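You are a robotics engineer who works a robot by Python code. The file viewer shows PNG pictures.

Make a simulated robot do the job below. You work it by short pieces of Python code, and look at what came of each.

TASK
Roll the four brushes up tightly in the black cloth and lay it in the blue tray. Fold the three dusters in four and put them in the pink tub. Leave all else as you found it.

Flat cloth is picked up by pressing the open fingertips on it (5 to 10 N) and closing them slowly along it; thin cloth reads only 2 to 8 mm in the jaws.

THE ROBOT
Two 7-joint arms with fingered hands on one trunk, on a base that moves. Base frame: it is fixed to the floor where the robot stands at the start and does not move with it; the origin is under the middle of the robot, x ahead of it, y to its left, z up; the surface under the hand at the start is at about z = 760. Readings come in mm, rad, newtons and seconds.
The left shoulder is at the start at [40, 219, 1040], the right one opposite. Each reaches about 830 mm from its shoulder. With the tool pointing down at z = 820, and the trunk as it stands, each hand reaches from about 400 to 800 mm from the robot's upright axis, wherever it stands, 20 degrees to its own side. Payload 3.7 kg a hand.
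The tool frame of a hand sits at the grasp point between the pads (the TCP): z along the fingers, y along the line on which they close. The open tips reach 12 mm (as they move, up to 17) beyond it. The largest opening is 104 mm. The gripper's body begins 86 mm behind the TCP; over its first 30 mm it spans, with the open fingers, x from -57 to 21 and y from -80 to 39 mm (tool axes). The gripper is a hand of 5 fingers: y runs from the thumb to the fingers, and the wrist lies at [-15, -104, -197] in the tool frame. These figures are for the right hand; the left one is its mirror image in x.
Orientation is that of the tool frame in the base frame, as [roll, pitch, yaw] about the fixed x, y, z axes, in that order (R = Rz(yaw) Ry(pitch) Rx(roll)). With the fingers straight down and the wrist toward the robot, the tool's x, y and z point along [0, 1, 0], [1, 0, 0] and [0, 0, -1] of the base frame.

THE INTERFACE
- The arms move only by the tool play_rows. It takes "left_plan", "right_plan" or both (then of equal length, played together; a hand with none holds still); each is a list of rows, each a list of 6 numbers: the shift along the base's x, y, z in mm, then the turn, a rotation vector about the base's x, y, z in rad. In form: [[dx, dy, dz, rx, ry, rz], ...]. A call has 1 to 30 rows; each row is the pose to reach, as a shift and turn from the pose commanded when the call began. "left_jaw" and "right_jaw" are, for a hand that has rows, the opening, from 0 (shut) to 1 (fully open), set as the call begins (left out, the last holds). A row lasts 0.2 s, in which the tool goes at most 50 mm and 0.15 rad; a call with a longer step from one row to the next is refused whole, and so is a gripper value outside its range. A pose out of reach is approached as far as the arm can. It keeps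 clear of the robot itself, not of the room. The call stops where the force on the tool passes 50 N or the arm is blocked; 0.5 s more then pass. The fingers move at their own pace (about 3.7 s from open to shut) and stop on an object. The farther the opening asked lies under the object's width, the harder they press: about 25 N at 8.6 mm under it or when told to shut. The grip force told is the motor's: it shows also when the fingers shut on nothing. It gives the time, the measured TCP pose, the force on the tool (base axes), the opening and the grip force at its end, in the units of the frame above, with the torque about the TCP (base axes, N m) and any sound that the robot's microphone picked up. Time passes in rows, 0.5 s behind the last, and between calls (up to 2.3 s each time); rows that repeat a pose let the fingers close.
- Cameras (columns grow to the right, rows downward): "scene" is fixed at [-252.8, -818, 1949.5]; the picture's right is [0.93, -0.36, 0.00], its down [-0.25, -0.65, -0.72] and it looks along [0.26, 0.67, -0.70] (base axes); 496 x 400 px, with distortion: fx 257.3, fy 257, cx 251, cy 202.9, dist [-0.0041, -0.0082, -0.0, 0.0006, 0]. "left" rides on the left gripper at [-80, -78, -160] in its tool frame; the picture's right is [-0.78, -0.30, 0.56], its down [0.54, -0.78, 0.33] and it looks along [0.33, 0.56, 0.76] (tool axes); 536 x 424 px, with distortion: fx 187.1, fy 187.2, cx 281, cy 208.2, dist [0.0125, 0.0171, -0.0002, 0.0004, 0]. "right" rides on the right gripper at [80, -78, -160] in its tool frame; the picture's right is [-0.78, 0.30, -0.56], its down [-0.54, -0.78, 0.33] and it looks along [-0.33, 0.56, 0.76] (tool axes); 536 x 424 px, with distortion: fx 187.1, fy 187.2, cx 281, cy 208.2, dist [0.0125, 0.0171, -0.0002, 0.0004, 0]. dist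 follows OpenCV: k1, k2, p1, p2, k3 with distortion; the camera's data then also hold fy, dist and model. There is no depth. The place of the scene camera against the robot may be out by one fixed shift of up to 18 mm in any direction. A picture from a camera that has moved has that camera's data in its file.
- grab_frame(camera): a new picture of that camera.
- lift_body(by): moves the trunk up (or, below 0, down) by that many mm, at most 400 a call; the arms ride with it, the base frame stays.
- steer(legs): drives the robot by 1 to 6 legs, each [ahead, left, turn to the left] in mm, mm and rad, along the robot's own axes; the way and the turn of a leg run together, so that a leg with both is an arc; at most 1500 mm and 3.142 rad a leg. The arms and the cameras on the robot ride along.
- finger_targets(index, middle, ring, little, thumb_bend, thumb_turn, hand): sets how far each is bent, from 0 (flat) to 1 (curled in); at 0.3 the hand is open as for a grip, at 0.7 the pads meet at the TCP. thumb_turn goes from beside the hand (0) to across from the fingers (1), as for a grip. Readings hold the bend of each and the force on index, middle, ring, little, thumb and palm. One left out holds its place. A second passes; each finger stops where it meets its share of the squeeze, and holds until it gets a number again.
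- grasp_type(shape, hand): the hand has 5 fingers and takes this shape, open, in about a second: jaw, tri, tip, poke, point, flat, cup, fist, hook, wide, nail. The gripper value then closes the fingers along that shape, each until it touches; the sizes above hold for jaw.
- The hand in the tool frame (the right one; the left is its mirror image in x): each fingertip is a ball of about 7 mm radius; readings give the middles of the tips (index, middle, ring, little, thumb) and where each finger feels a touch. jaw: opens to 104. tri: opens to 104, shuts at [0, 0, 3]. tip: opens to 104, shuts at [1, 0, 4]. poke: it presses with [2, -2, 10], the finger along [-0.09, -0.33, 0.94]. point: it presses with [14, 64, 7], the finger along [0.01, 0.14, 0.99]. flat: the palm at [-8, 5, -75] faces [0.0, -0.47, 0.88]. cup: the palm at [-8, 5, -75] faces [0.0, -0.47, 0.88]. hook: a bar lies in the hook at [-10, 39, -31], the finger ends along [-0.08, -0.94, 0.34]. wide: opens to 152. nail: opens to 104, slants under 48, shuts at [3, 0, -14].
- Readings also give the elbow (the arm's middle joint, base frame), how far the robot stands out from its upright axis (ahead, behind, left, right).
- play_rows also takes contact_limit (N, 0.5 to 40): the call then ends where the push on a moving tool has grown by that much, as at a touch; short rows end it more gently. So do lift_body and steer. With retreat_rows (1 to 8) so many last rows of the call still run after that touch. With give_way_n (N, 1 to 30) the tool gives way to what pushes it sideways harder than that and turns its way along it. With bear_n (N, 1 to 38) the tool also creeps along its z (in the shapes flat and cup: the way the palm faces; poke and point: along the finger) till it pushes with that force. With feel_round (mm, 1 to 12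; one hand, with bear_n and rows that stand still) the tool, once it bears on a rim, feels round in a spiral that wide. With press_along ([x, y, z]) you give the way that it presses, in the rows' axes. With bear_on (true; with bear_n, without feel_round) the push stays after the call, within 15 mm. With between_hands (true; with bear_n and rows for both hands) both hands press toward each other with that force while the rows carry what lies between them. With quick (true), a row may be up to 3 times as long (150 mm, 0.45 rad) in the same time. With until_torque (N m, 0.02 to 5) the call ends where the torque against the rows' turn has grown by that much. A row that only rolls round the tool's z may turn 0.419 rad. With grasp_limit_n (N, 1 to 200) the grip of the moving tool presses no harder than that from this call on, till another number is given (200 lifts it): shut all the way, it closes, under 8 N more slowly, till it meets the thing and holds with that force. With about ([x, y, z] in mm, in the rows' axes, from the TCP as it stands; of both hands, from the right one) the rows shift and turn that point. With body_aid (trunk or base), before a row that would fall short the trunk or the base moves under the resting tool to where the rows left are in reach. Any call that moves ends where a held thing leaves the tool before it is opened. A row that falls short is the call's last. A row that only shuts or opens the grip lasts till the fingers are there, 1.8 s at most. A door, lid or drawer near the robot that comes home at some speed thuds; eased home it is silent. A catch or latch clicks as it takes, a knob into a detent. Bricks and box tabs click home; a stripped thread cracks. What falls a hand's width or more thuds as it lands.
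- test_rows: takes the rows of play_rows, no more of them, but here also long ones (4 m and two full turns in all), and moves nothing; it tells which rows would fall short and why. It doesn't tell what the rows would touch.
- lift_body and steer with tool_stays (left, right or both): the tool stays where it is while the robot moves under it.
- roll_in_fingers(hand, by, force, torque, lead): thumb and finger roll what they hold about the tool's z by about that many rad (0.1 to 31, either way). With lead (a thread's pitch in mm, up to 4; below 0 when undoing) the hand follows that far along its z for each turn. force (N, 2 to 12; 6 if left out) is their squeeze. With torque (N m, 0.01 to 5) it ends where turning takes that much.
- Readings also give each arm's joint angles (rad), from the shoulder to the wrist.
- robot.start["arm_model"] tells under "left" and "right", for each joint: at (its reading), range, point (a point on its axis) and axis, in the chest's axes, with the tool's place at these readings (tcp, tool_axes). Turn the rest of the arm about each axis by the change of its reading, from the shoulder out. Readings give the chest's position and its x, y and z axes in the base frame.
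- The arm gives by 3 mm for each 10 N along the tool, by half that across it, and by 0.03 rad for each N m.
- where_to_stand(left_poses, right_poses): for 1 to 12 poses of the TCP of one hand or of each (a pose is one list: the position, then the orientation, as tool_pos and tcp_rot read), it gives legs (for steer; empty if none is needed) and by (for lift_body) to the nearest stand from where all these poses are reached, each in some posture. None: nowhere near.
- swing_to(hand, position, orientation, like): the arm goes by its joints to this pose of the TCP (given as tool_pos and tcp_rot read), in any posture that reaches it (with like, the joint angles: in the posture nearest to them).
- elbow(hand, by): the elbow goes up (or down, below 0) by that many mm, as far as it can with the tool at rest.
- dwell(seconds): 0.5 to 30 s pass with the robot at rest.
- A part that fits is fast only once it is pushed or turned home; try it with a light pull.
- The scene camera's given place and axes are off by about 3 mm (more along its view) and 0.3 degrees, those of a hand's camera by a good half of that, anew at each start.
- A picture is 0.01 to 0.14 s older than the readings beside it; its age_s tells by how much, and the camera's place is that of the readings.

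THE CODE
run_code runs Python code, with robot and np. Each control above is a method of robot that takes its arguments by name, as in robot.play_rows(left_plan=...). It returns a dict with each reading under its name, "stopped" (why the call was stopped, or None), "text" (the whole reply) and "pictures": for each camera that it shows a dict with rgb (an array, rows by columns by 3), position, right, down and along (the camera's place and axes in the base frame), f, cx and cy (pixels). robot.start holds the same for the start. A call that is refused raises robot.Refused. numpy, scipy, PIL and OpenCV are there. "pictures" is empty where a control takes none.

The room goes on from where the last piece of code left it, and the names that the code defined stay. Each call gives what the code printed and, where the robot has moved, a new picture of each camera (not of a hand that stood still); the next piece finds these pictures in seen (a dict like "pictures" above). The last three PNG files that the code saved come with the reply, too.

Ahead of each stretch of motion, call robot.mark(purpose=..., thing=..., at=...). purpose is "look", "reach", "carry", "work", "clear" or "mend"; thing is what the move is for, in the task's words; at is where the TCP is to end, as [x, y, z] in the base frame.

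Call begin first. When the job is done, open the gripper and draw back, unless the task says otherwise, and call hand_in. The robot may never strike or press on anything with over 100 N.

Request:
begin()

```text
The code runs in /workdir/runs/start0.
clock: 0.0
left_tool_pos: [532.7, 184.2, 883.8]
left_tcp_rot: [-3.136, -0.007, 1.574]
left_contact_force: [0.0, 0.0, 0.0]
left_torque: [0.0, 0.0, 0.0]
left_grip_width: 103.7
left_finger_force: 0.0
left_shape: jaw
left_bend: [0.3, 0.3, 0.3, 0.3, 0.3, 0.97]
left_finger forces: [0.1, 0.0, 0.1, 0.1, 0.1, 0.0]
left_fingertips: [[-6.6, 58.0, 2.3], [10.1, 59.9, 3.7], [27.7, 60.1, -1.0], [43.0, 56.6, -18.9], [-0.1, -59.5, 1.9]]
left_joint angles: [1.124, 0.677, -0.827, 1.888, 0.805, -1.703, 0.84]
left_elbow: [277.0, 405.9, 941.1]
right_tool_pos: [483.9, -328.1, 890.8]
right_tcp_rot: [3.138, 0.005, 1.569]
right_contact_force: [0.0, 0.0, 0.0]
right_torque: [0.0, 0.0, 0.0]
right_grip_width: 103.7
right_finger_force: 0.0
right_shape: jaw
right_bend: [0.3, 0.3, 0.3, 0.3, 0.3, 0.97]
right_finger forces: [0.0, 0.0, 0.1, 0.0, 0.1, 0.1]
right_fingertips: [[6.0, 58.0, 3.0], [-11.4, 59.4, 4.1], [-28.3, 58.4, -0.1], [-43.4, 57.1, -19.2], [0.1, -59.2, 1.6]]
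right_joint angles: [-0.4, 2.367, 0.124, 2.007, 1.511, -0.476, 0.981]
right_elbow: [147.1, -439.2, 1242.0]
trunk travel left (down, up): [-277.0, 194.0]
robot x, y, heading: [-4.2, 2.6, -0.0]
stands out: [610.0, 410.0, 480.0, 520.0]
chest position: [1.7, -0.6, 1039.2]
chest axes: [[1.0, 0.0, -0.0014], [0.0, 1.0, 0.0005], [0.0014, -0.0005, 1.0]]
at 0 s; pictures: scene, right, left
```

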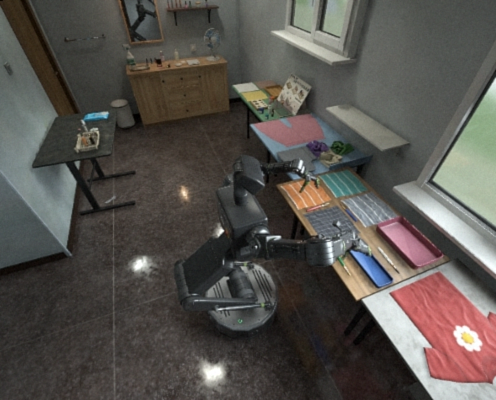

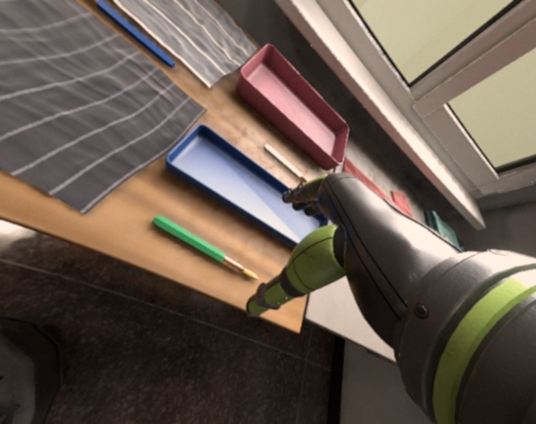

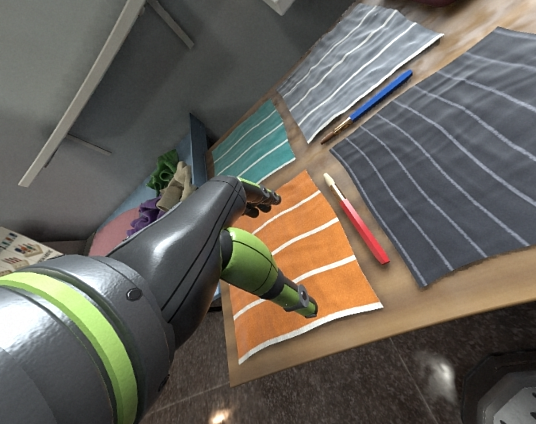

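```python
import numpy as np, cv2
from PIL import Image
from scipy.spatial.transform import Rotation as Rot
S=robot.start
print(S.keys())
P0=S['pictures']
for k,v in P0.items():
    print(k,{a:(b if a!='rgb' else b.shape) for a,b in v.items()})
print(S['arm_model'])
im=Image.fromarray(P0['scene']['rgb']).crop((250,130,470,330)).resize((1320,1200),Image.LANCZOS); im.save('scene_zoom.png')
Image.fromarray(P0['left']['rgb']).resize((1340,1060),Image.LANCZOS).save('l.png')
Image.fromarray(P0['right']['rgb']).resize((1340,1060),Image.LANCZOS).save('r.png')
```

```text
dict_keys(['stopped', 'text', 'clock', 'left_tool_pos', 'left_tcp_rot', 'left_contact_force', 'left_torque', 'left_grip_width', 'left_finger_force', 'left_shape', 'left_bend', 'left_finger forces', 'left_fingertips', 'left_joint angles', 'left_elbow', 'right_tool_pos', 'right_tcp_rot', 'right_contact_force', 'right_torque', 'right_grip_width', 'right_finger_force', 'right_shape', 'right_bend', 'right_finger forces', 'right_fingertips', 'right_joint angles', 'right_elbow', 'trunk travel left (down, up)', 'robot x, y, heading', 'stands out', 'chest position', 'chest axes', 'pictures', 'arm_model'])
scene {'position': array([-252.8, -818. , 1949.5]), 'right': array([ 0.9323, -0.3616,  0.    ]), 'down': array([-0.2517, -0.6489, -0.718 ]), 'along': array([ 0.2597,  0.6694, -0.696 ]), 'f': 257.3, 'cx': 251.0, 'cy': 202.9, 'fy': 257.0, 'dist': array([-0.0041, -0.0082, -0.    ,  0.0006,  0.    ]), 'model': 'radial', 'age_s': 0.052, 'rgb': (400, 496, 3)}
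right {'position': array([ 405.9, -247.7, 1050.4]), 'right': array([ 0.2934, -0.7731,  0.5623]), 'down': array([-0.776 , -0.5361, -0.3321]), 'along': array([ 0.5582, -0.339 , -0.7573]), 'f': 187.1, 'cx': 281.0, 'cy': 208.2, 'fy': 187.2, 'dist': array([ 0.0125,  0.0171, -0.0002,  0.0004,  0.    ]), 'model': 'radial', 'age_s': 0.041, 'rgb': (424, 536, 3)}
left {'position': array([ 456.4,  103. , 1043.6]), 'right': array([-0.2967, -0.7727, -0.5612]), 'down': array([-0.7799,  0.5352, -0.3245]), 'along': array([ 0.5511,  0.3414, -0.7614]), 'f': 187.1, 'cx': 281.0, 'cy': 208.2, 'fy': 187.2, 'dist': array([ 0.0125,  0.0171, -0.0002,  0.0004,  0.    ]), 'model': 'radial', 'age_s': 0.036, 'rgb': (424, 536, 3)}
{'left': {'at': [1.12452, 0.67701, -0.82676, 1.88827, 0.80372, -1.70292, 0.8402], 'range': [[-1.15192, 2.96706], [-0.40143, 2.56563], [-2.56563, 2.56563], [0.03491, 2.51327], [-2.86234, 2.86234], [-2.00713, 2.00713], [-3.00197, 3.00197]], 'point': [[38.5, 151.1, 0.6], [38.5, 219.7, 0.5], [105.5, 279.2, -31.4], [275.8, 406.8, -97.7], [336.0, 345.8, -54.9], [426.1, 198.4, 44.2], [459.1, 198.8, 0.1]], 'axis': [[0.0, -1.0, 0.0005], [0.4303, 0.0004, 0.9027], [-0.7036, -0.6262, 0.3358], [0.0663, -0.5283, -0.8464], [-0.4524, 0.7402, -0.4975], [-0.5943, -0.6661, -0.4507], [-0.5996, -0.0066, 0.8003]], 'slides': [False, False, False, False, False, False, False], 'tcp': [530.0, 184.9, -153.5], 'tool_axes': [[-0.0027, 1.0, 0.0062], [1.0, 0.0027, -0.0028], [-0.0028, 0.0062, -1.0]]}, 'right': {'at': [-0.39951, 2.36632, 0.12409, 2.0073, 1.51233, -0.47578, 0.98], 'range': [[-1.15192, 2.96706], [-0.40143, 2.56563], [-2.56563, 2.56563], [0.03491, 2.51327], [-2.86234, 2.86234], [-2.00713, 2.00713], [-3.00197, 3.00197]], 'point': [[38.5, -150.1, 0.7], [38.5, -218.6, 0.8], [64.9, -285.2, 63.4],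 [145.3, -438.8, 203.6], [227.9, -415.5, 161.0], [375.7, -340.7, 50.5], [409.1, -341.0, 6.8]], 'axis': [[0.0, -1.0, 0.0005], [-0.9218, 0.0002, 0.3877], [0.2769, -0.6996, 0.6587], [0.1551, 0.7091, 0.6878], [0.7424, 0.3757, -0.5547], [0.6598, -0.5542, 0.5076], [0.6064, -0.0063, -0.7951]], 'slides': [False, False, False, False, False, False, False], 'tcp': [481.3, -327.2, -146.2], 'tool_axes': [[0.0011, 1.0, -0.0071], [1.0, -0.0011, 0.0058], [0.0058, -0.0071, -1.0]]}}
at 0 s; pictures: scene_zoom.png, l.png, r.png
```

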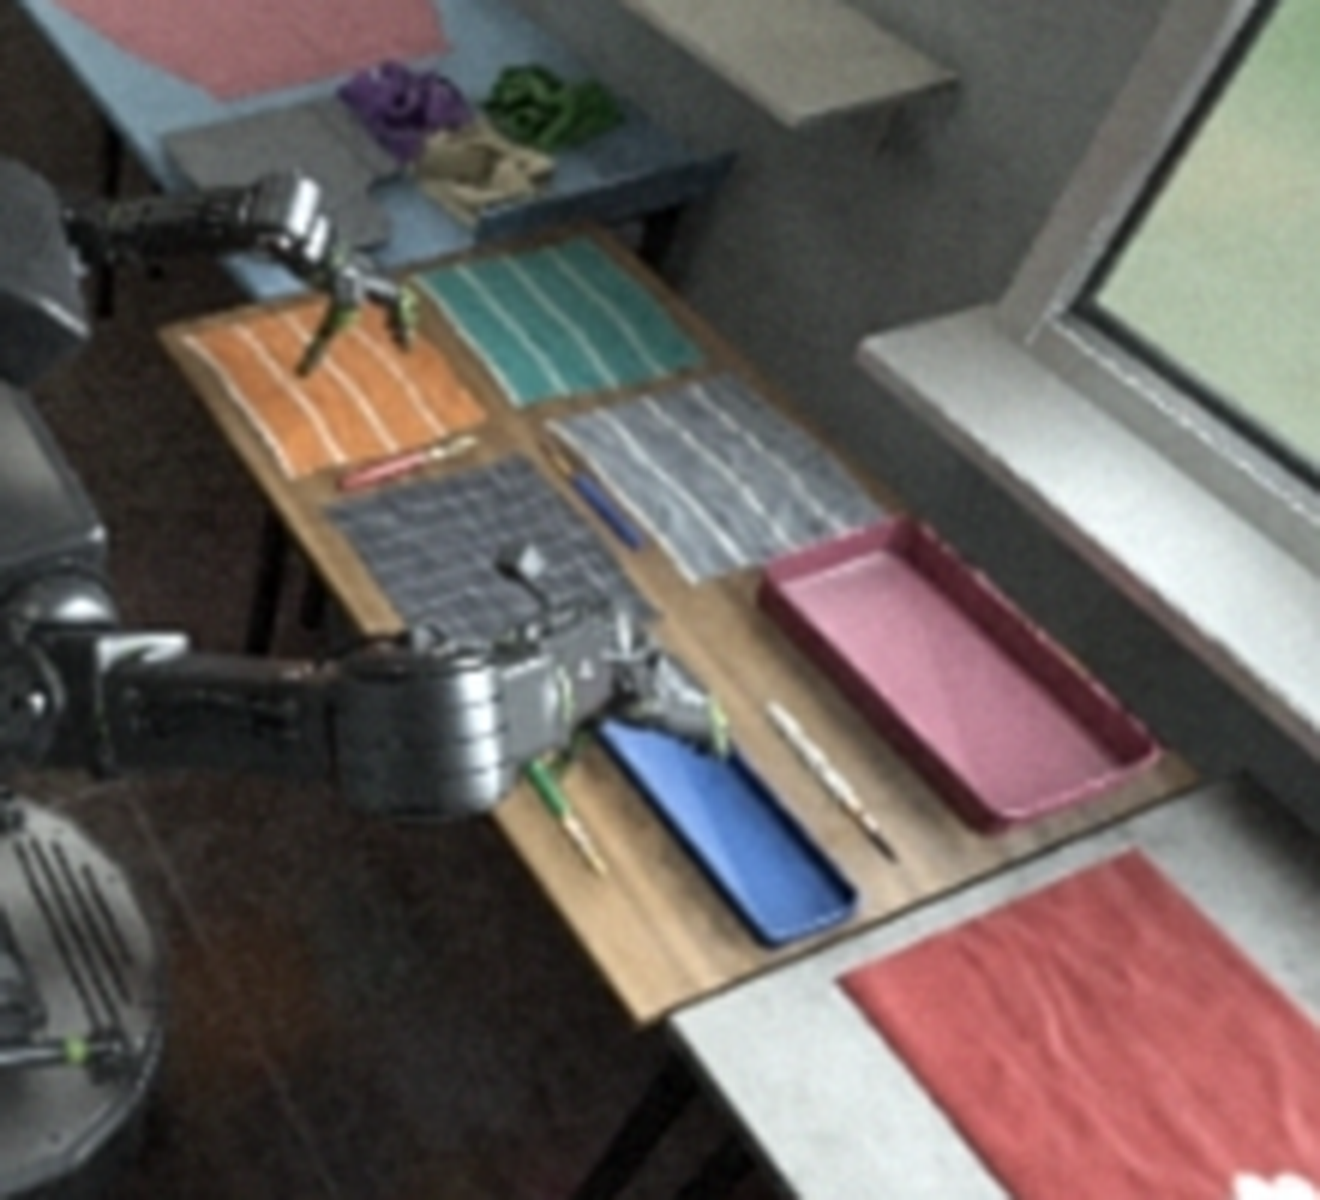

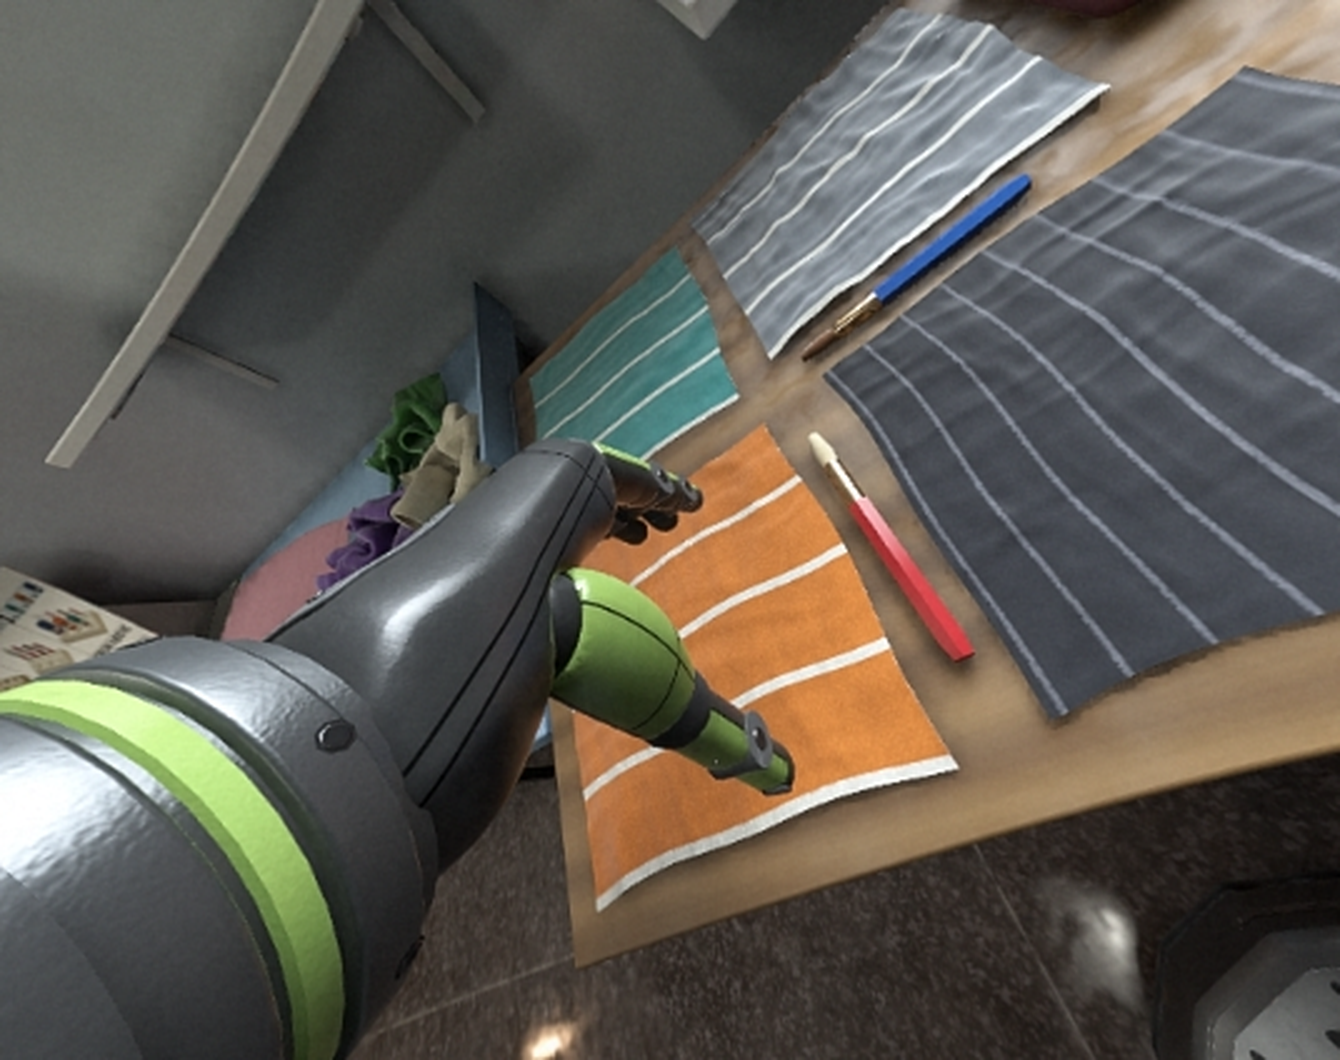

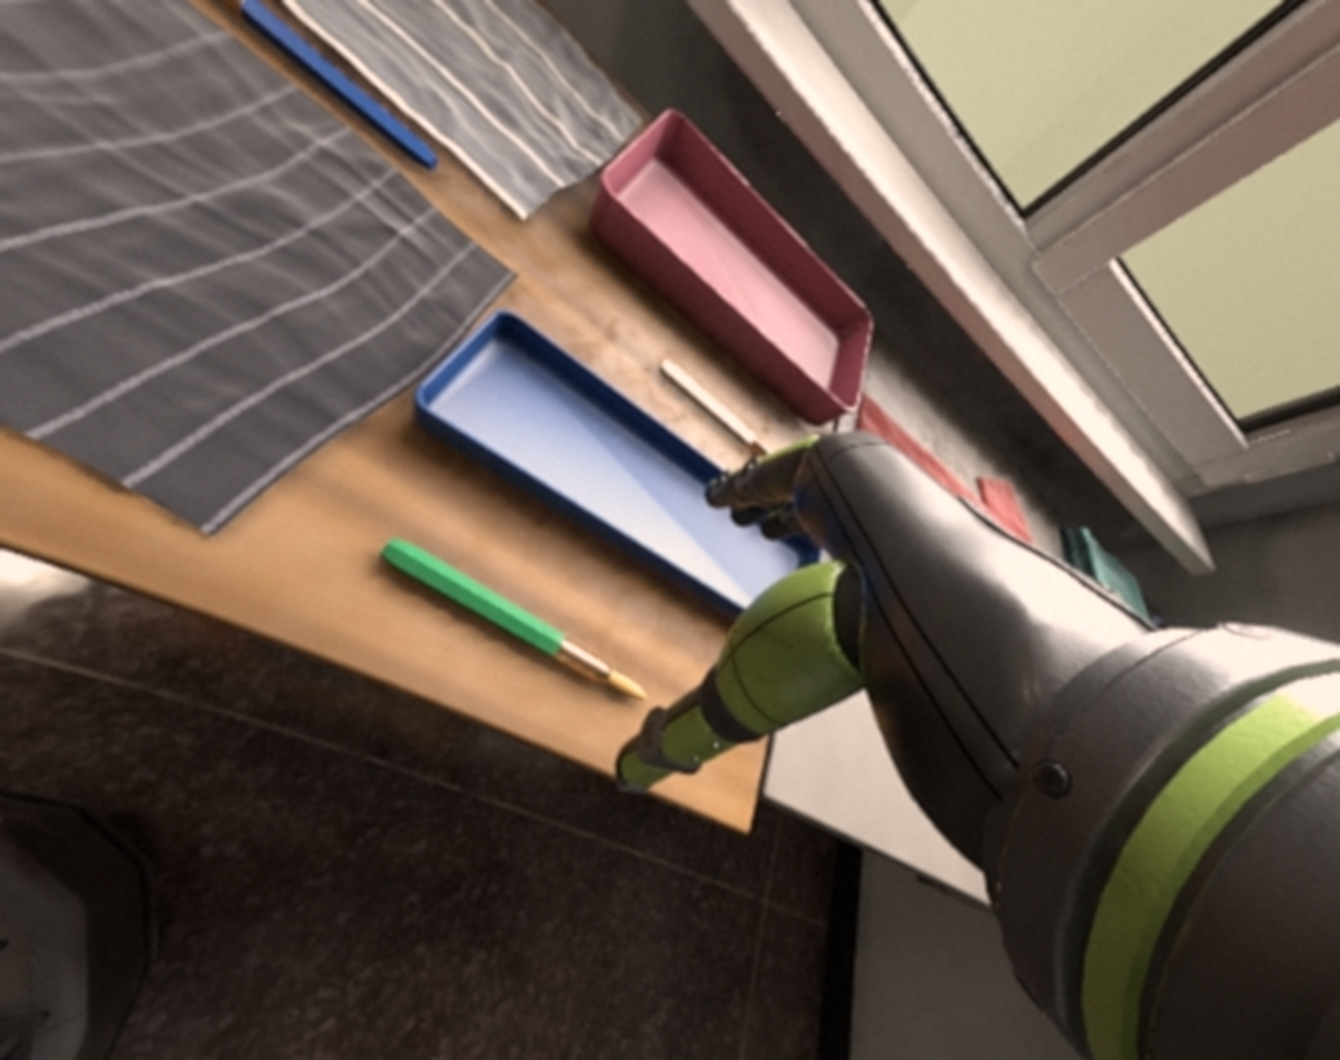

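```python
def proj(c,P):
    P=np.asarray(P,float); d=P-np.array(c['position'])
    x=d@np.array(c['right']); y=d@np.array(c['down']); z=d@np.array(c['along'])
    zz=np.where(z>1e-3,z,1e-3)
    a=x/zz;b=y/zz;k1,k2,p1,p2,k3=c['dist']; r2=a*a+b*b
    f=1+k1*r2+k2*r2**2+k3*r2**3
    a2=a*f+2*p1*a*b+p2*(r2+2*a*a); b2=b*f+p1*(r2+2*b*b)+2*p2*a*b
    u=c['f']*a2+c['cx']; v=c.get('fy',c['f'])*b2+c['cy']
    bad=(z<=1e-3)|(r2>6)
    return np.stack([np.where(bad,-1e4,u),np.where(bad,-1e4,v)],-1)
def ray(c,u,v):
    K=np.array([[c['f'],0,c['cx']],[0,c['fy'],c['cy']],[0,0,1]])
    p=cv2.undistortPointsIter(np.array([[[u,v]]],float),K,np.array(c['dist'],float),None,None,(3,100,1e-9))[0,0]
    d=p[0]*np.array(c['right'])+p[1]*np.array(c['down'])+np.array(c['along'])
    return d/np.linalg.norm(d)
def onz(c,u,v,z=760):
    d=ray(c,u,v);o=np.array(c['position']);return o+d*(z-o[2])/d[2]
def tri(obs):
    A=np.zeros((3,3));b=np.zeros(3)
    for c,u,v in obs:
        d=ray(c,u,v);M=np.eye(3)-np.outer(d,d);A+=M;b+=M@np.array(c['position'])
    p=np.linalg.solve(A,b)
    return p,[float(np.linalg.norm(np.cross(p-np.array(c['position']),ray(c,u,v)))) for c,u,v in obs]
def ortho(c,xr=(330,960),yr=(-650,450),z=760,s=1.3,grid=50,name=None,marks=None):
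    # up = +x, left = +y
    H=int((xr[1]-xr[0])*s);W=int((yr[1]-yr[0])*s)
    X=xr[1]-(np.arange(H)+.5)/s;Y=yr[1]-(np.arange(W)+.5)/s
    XX,YY=np.meshgrid(X,Y,indexing='ij')
    uv=proj(c,np.stack([XX,YY,np.full_like(XX,z)],-1)).astype(np.float32)
    im=cv2.remap(np.ascontiguousarray(c['rgb']),uv[...,0],uv[...,1],cv2.INTER_CUBIC)
    if grid:
        ov=im.copy()
        for x in range(int(np.ceil(xr[0]/grid))*grid,int(xr[1])+1,grid):
            r=int((xr[1]-x)*s);cv2.line(ov,(0,r),(W,r),(255,255,0),1)
        for y in range(int(np.ceil(yr[0]/grid))*grid,int(yr[1])+1,grid):
            q=int((yr[1]-y)*s);cv2.line(ov,(q,0),(q,H),(255,255,0),1)
        im=cv2.addWeighted(im,.72,ov,.28,0)
        for x in range(int(np.ceil(xr[0]/grid))*grid,int(xr[1])+1,grid):
            r=int((xr[1]-x)*s);cv2.putText(im,str(x),(2,r-2),0,.42,(255,255,0),1,cv2.LINE_AA)
        for y in range(int(np.ceil(yr[0]/grid))*grid,int(yr[1])+1,grid):
            q=int((yr[1]-y)*s);cv2.putText(im,str(y),(q+2,12),0,.42,(255,255,0),1,cv2.LINE_AA)
    if marks is not None:
        for m in marks:
            cv2.circle(im,(int((yr[1]-m[1])*s),int((xr[1]-m[0])*s)),4,(255,0,255),1,cv2.LINE_AA)
    if name: Image.fromarray(im).save(name)
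    return im
for k in ['scene','left','right']: ortho(P0[k],name='o_%s.png'%k)
```

```text
at 0 s; pictures: o_scene.png, o_left.png, o_right.png
```

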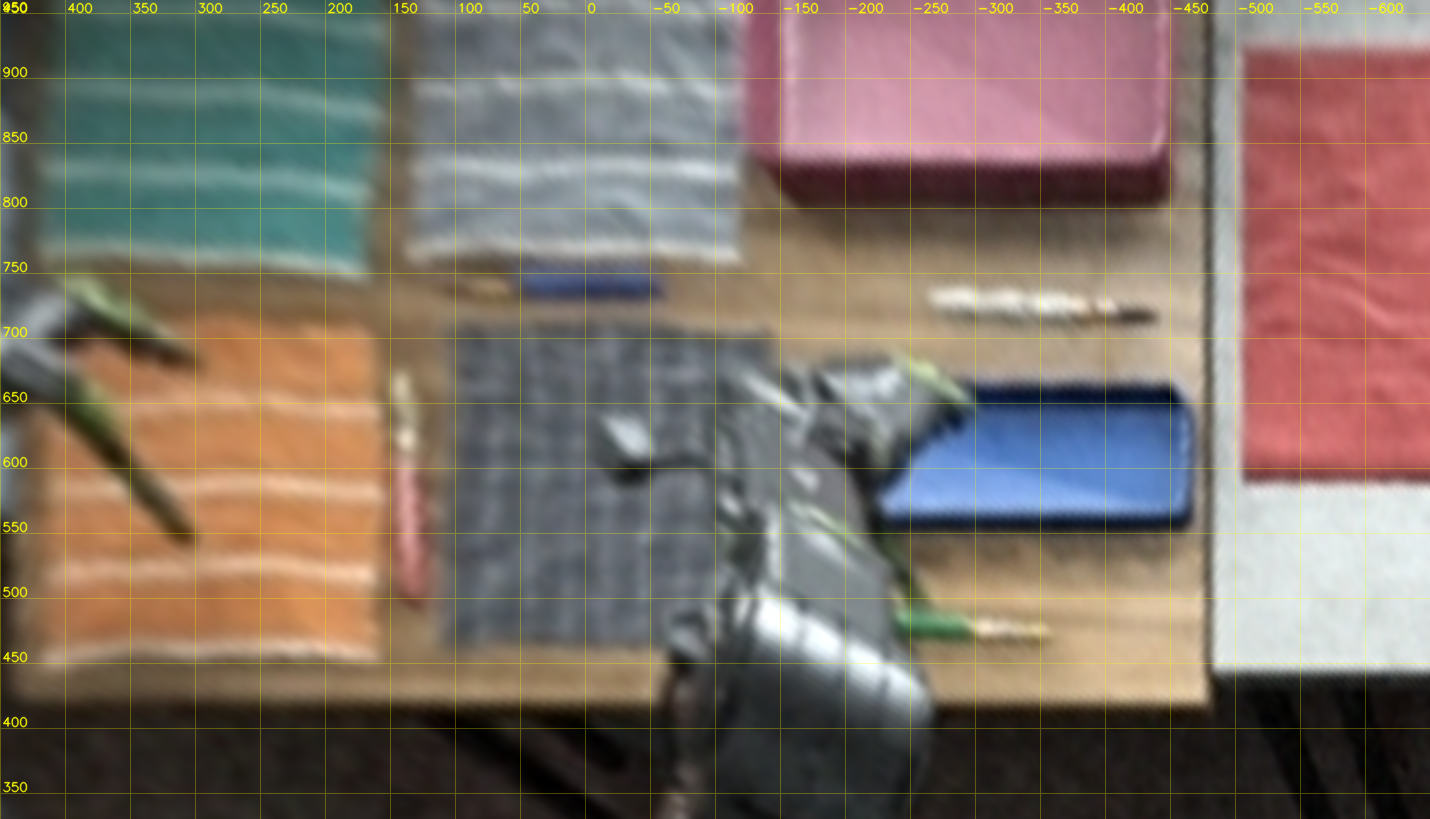

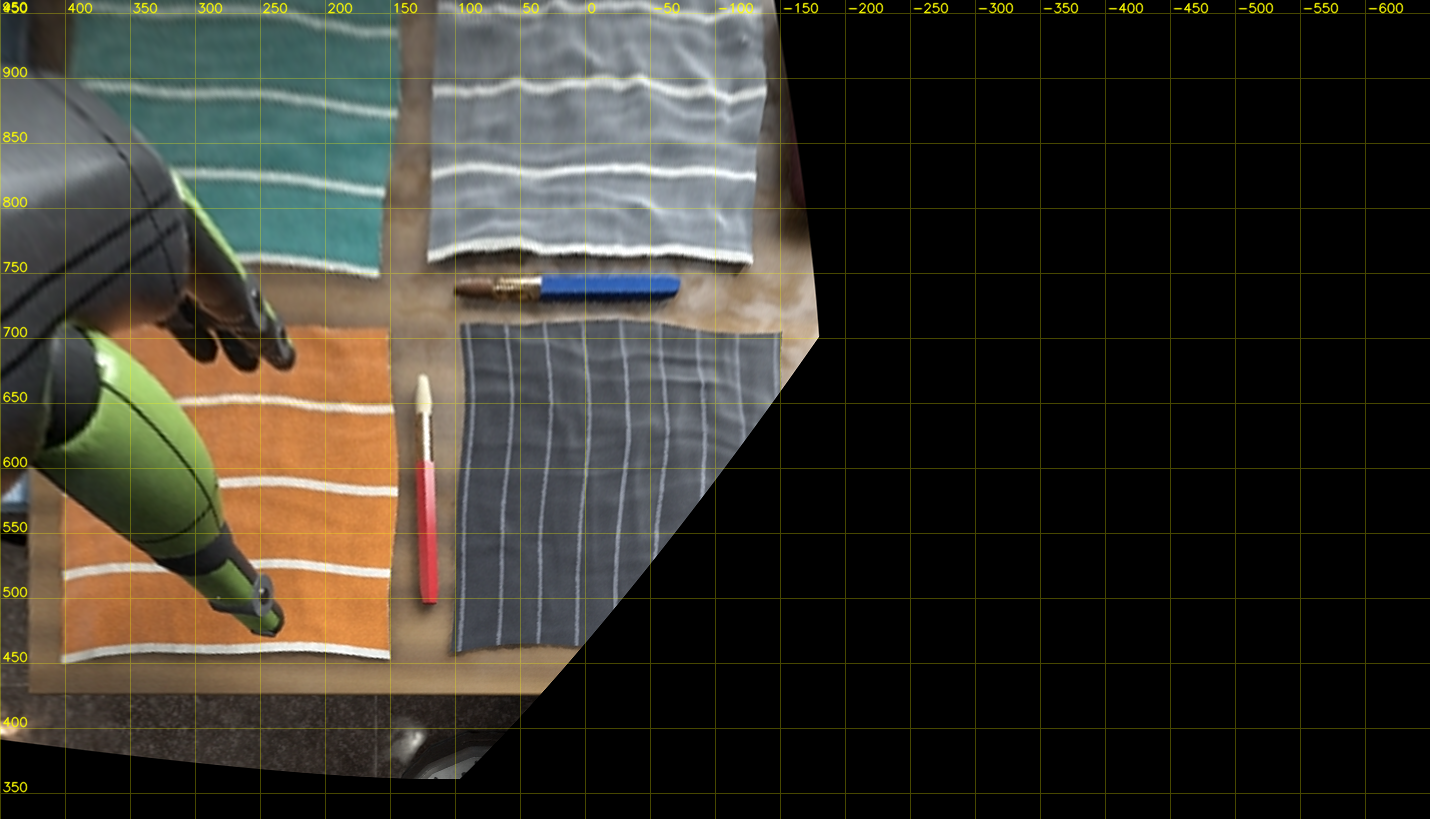

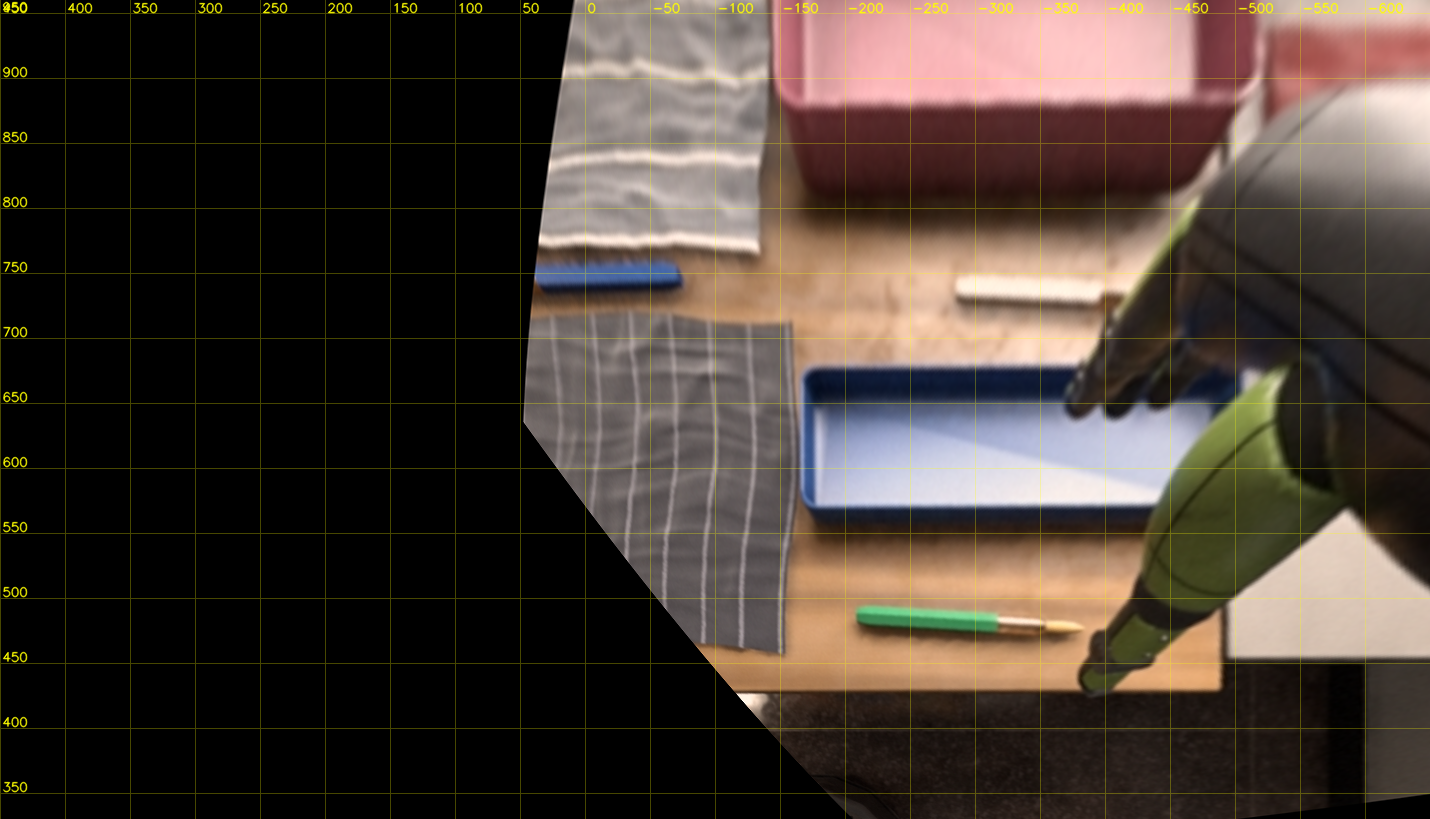

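```python
for k in ['scene','left','right']: ortho(P0[k],xr=(380,1120),yr=(-540,470),s=1.35,name='o_%s.png'%k)
L,R_,SC=P0['left'],P0['right'],P0['scene']
print('black far right corner',tri([(L,1246/2.5-.3,67/2.5-.3),(R_,518/2.5-.3,273/2.5-.3)]))
print('grey near right corner',tri([(L,1110/2.5-.3,87/2.5-.3),(R_,524/2.5-.3,219/2.5-.3)]))
```

```text
black far right corner (array([ 711.85667205, -157.73220563,  755.91676984]), [4.091338433615696, 4.091338433615591])
grey near right corner (array([ 765.17998578, -133.75088095,  756.5681437 ]), [3.6090163793063, 3.609016379306422])
at 0 s; pictures: o_scene.png, o_left.png, o_right.png
```

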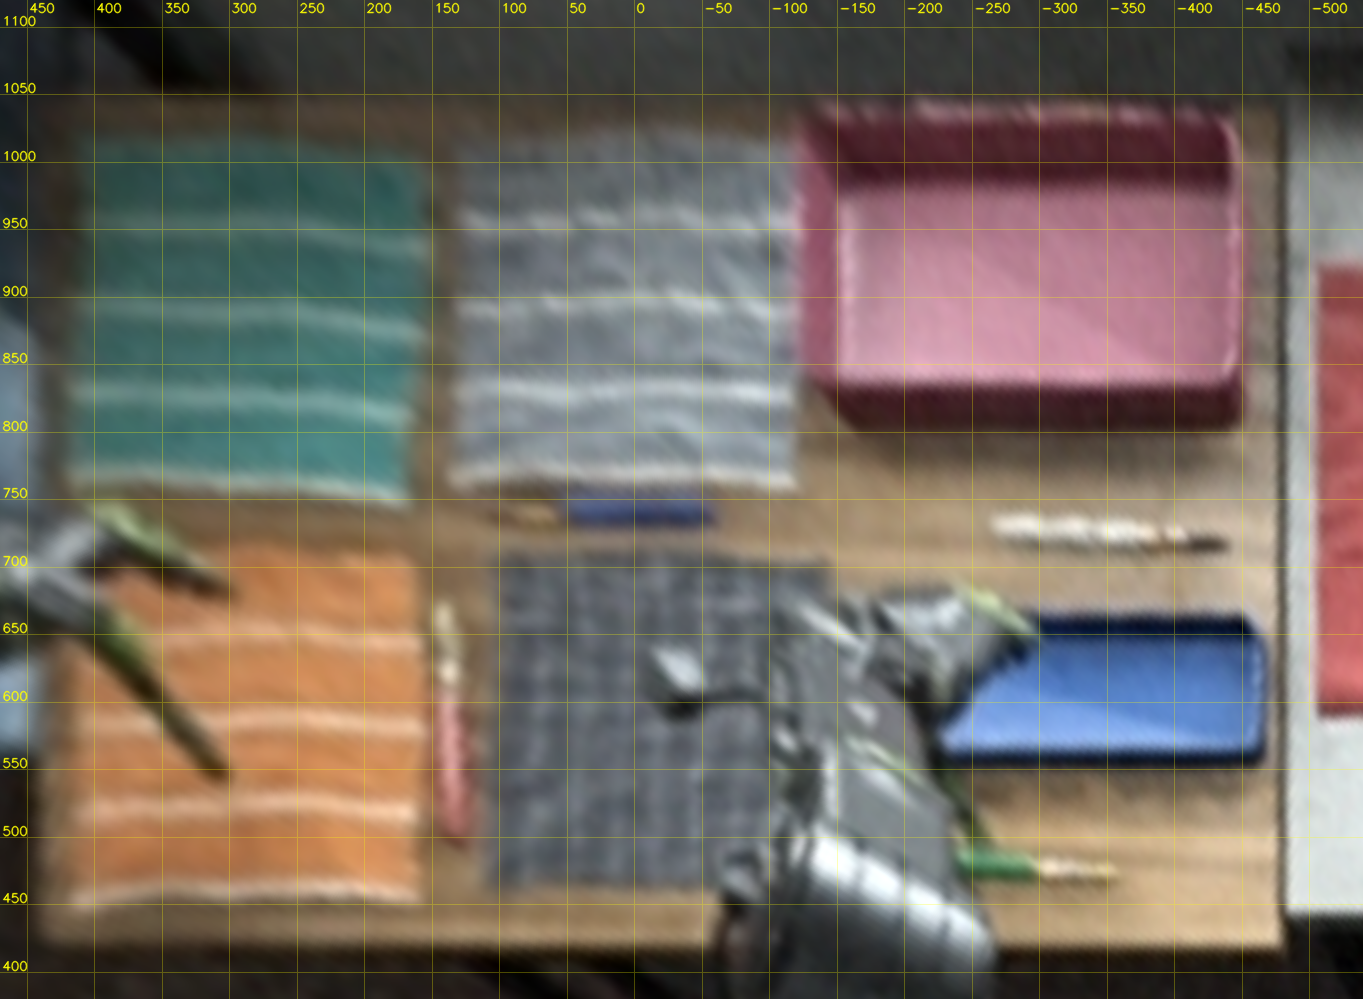

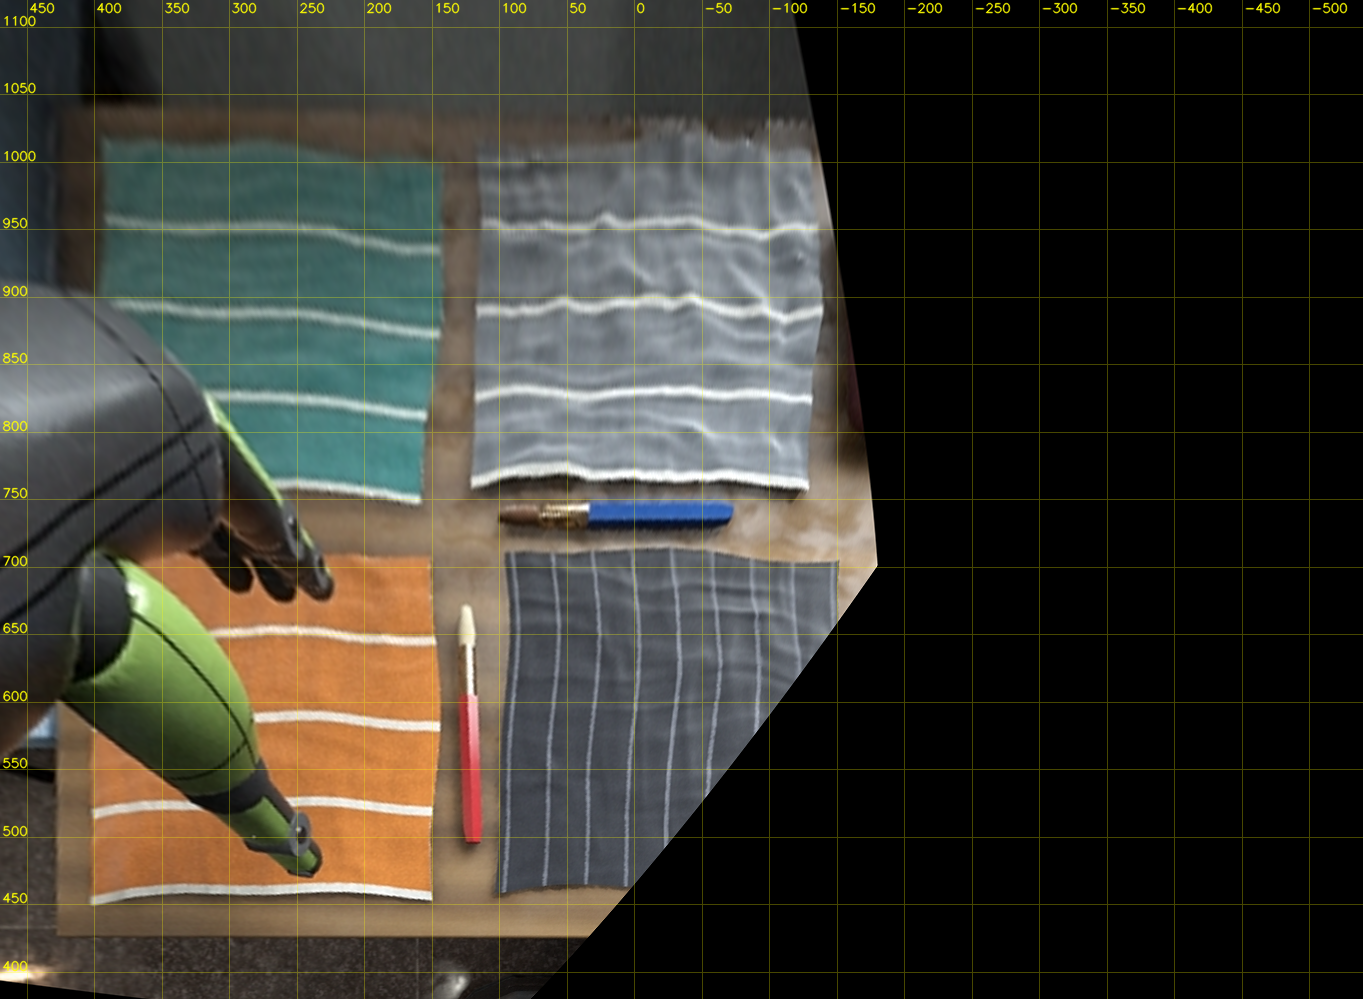

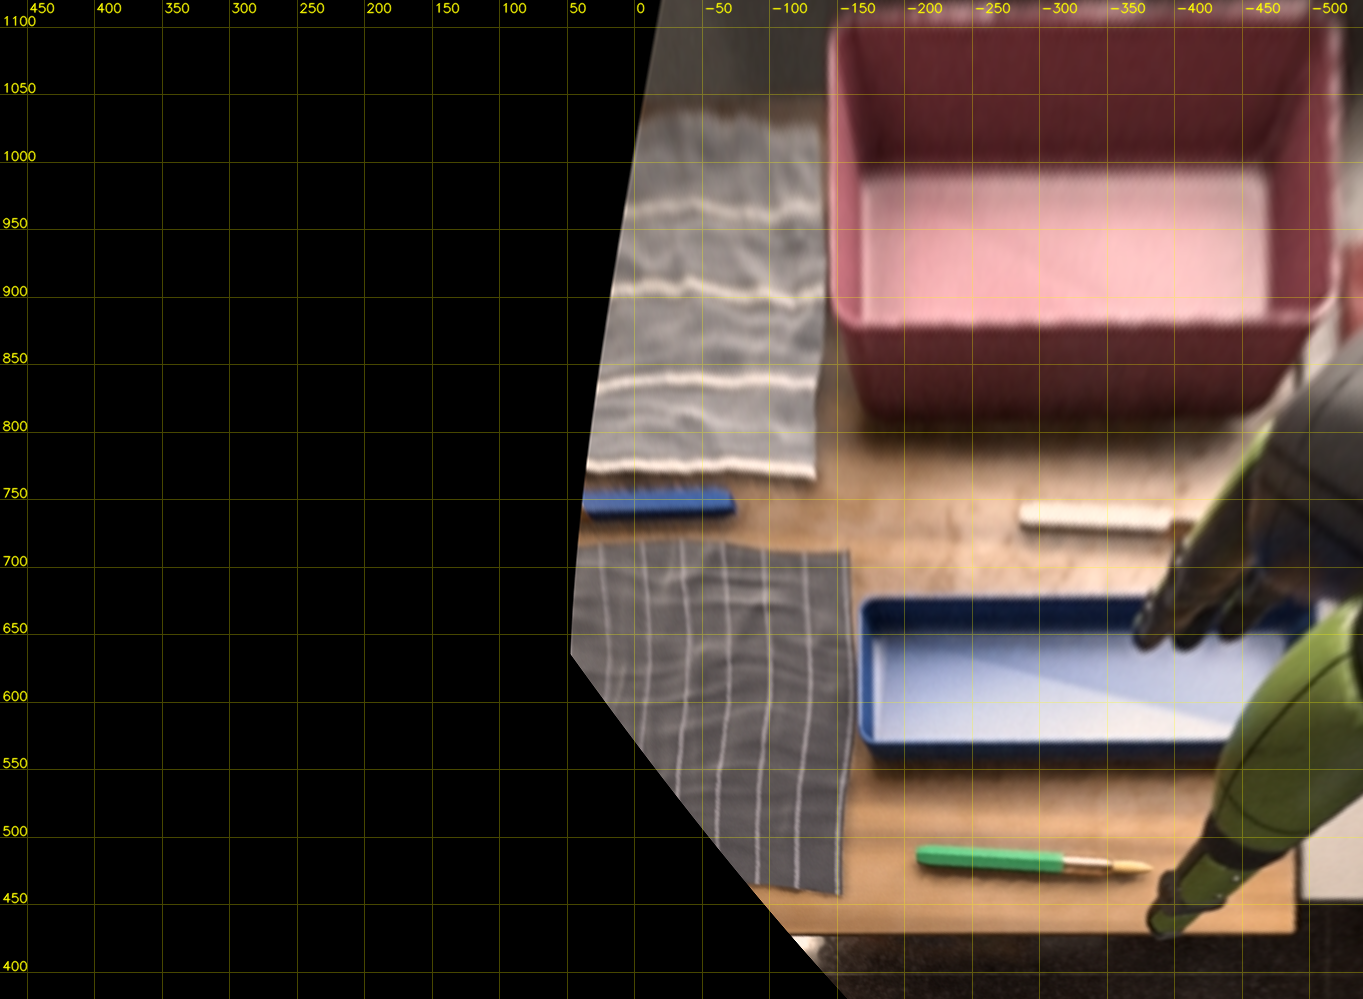

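```python
import os; print(os.cpu_count())
from scipy.optimize import least_squares
AM=S['arm_model']
def fk(h,q):
    m=AM[h];Rm=np.eye(3);t=np.zeros(3);pts=[]
    for i in range(7):
        a=np.array(m['axis'][i]);a=a/np.linalg.norm(a);p=np.array(m['point'][i])
        pts.append(Rm@p+t)
        Ri=Rot.from_rotvec(a*(q[i]-m['at'][i])).as_matrix()
        t=Rm@(p-Ri@p)+t;Rm=Rm@Ri
    return Rm@np.array(m['tcp'])+t,Rm@np.array(m['tool_axes']).T,pts
for h in AM:
    p,Rm,pts=fk(h,AM[h]['at']);print(h,p,np.linalg.norm(pts[3]-pts[1]),np.linalg.norm(pts[5]-pts[3]),Rm.T@(pts[5]-p),Rm.T@np.array(AM[h]['axis'][6]))
def crop(c,box,s,name):
    im=Image.fromarray(c['rgb']).crop(box);im=im.resize((im.width*s,im.height*s),Image.BICUBIC);im.save(name)
crop(L,(300,150,420,290),8,'a.png')
crop(SC,(150,130,330,350),5,'b.png')
# sill corner, shelf corner
print('sill corner',tri([(SC,250+862/6-.4,130+348/6-.4),(L,703/2.5,38/2.5)]))
print('shelf corner',tri([(SC,250+795/6-.4,130+122/6-.4),(L,335/2.5,0)]))
for z in (900,950,1000,1050): print(z,onz(SC,250+862/6,130+348/6,z),onz(SC,495,130+730/6,z),onz(R_,1215/2.5,570/2.5,z),onz(R_,715/2.5,0,z))
for z in (775,780,785,790): print('tray',z,onz(R_,416/2.5,398/2.5,z),onz(R_,503/2.5,311/2.5,z))
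for z in (800,810,820): print('tub',z,onz(R_,601/2.5,178/2.5,z),onz(R_,672/2.5,108/2.5,z),onz(R_,873/2.5,320/2.5,z),onz(R_,853/2.5,410/2.5,z))
```

```text
2
left [ 530.   184.9 -153.5] 317.7435129156849 293.52386615060794 [  15.00627 -104.41711 -197.32538] [-1.9220000e-05 -6.0185866e-01 -7.9866204e-01]
right [ 481.3 -327.2 -146.2] 317.83977095385654 293.50873922253146 [ -15.01273 -104.44429 -197.21663] [1.2250000e-05 6.0179535e-01 7.9866185e-01]
sill corner (array([1057.76232519,   20.83918873,  855.67513033]), [10.458013348890935, 10.458013348891171])
shelf corner (array([1070.5592225 ,  231.69893659, 1033.75006186]), [10.316760206050722, 10.316760206050372])
900 [1017.2309113    -5.81264323  900.        ] [1137.22964646 -567.77860578  900.        ] [ 1007.65915924 -1171.21819919   900.        ] [ 948.82027831 -163.7604877   900.        ]
950 [956.72443625 -44.50665737 950.        ] [1071.00622357 -579.69958692  950.        ] [ 807.60624726 -864.19752127  950.        ] [ 768.32816451 -191.66591067  950.        ]
1000 [ 896.2179612   -83.20067151 1000.        ] [1004.78280068 -591.62056807 1000.        ] [ 607.55333528 -557.17684335 1000.        ] [ 587.83605071 -219.57133364 1000.        ]
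1050 [ 835.71148615 -121.89468565 1050.        ] [ 938.55937779 -603.54154921 1050.        ] [ 407.5004233  -250.15616542 1050.        ] [ 407.34393691 -247.47675662 1050.        ]
tray 775 [ 563.9691011  -174.31623554  775.        ] [ 658.84281833 -174.02382212  775.        ]
tray 780 [ 561.09929171 -175.64854789  780.        ] [ 654.25053767 -175.36144336  780.        ]
tray 785 [ 558.22948232 -176.98086024  785.        ] [ 649.65825702 -176.6990646   785.        ]
tray 790 [ 555.35967293 -178.3131726   790.        ] [ 645.06597637 -178.03668584  790.        ]
tub 800 [ 820.36026802 -163.63882016  800.        ] [1004.41043376 -161.57082956  800.        ] [1010.21553513 -485.05320964  800.        ] [ 825.1457451  -479.05855023  800.        ]
tub 810 [ 803.80834038 -166.99589603  810.        ] [ 980.50825989 -165.01049291  810.        ] [ 986.08152814 -475.5742476   810.        ] [ 808.40270416 -469.81899151  810.        ]
tub 820 [ 787.25641274 -170.3529719   820.        ] [ 956.60608602 -168.45015627  820.        ] [ 961.94752115 -466.09528555  820.        ] [ 791.65966322 -460.5794328   820.        ]
at 0 s; pictures: a.png, b.png
```

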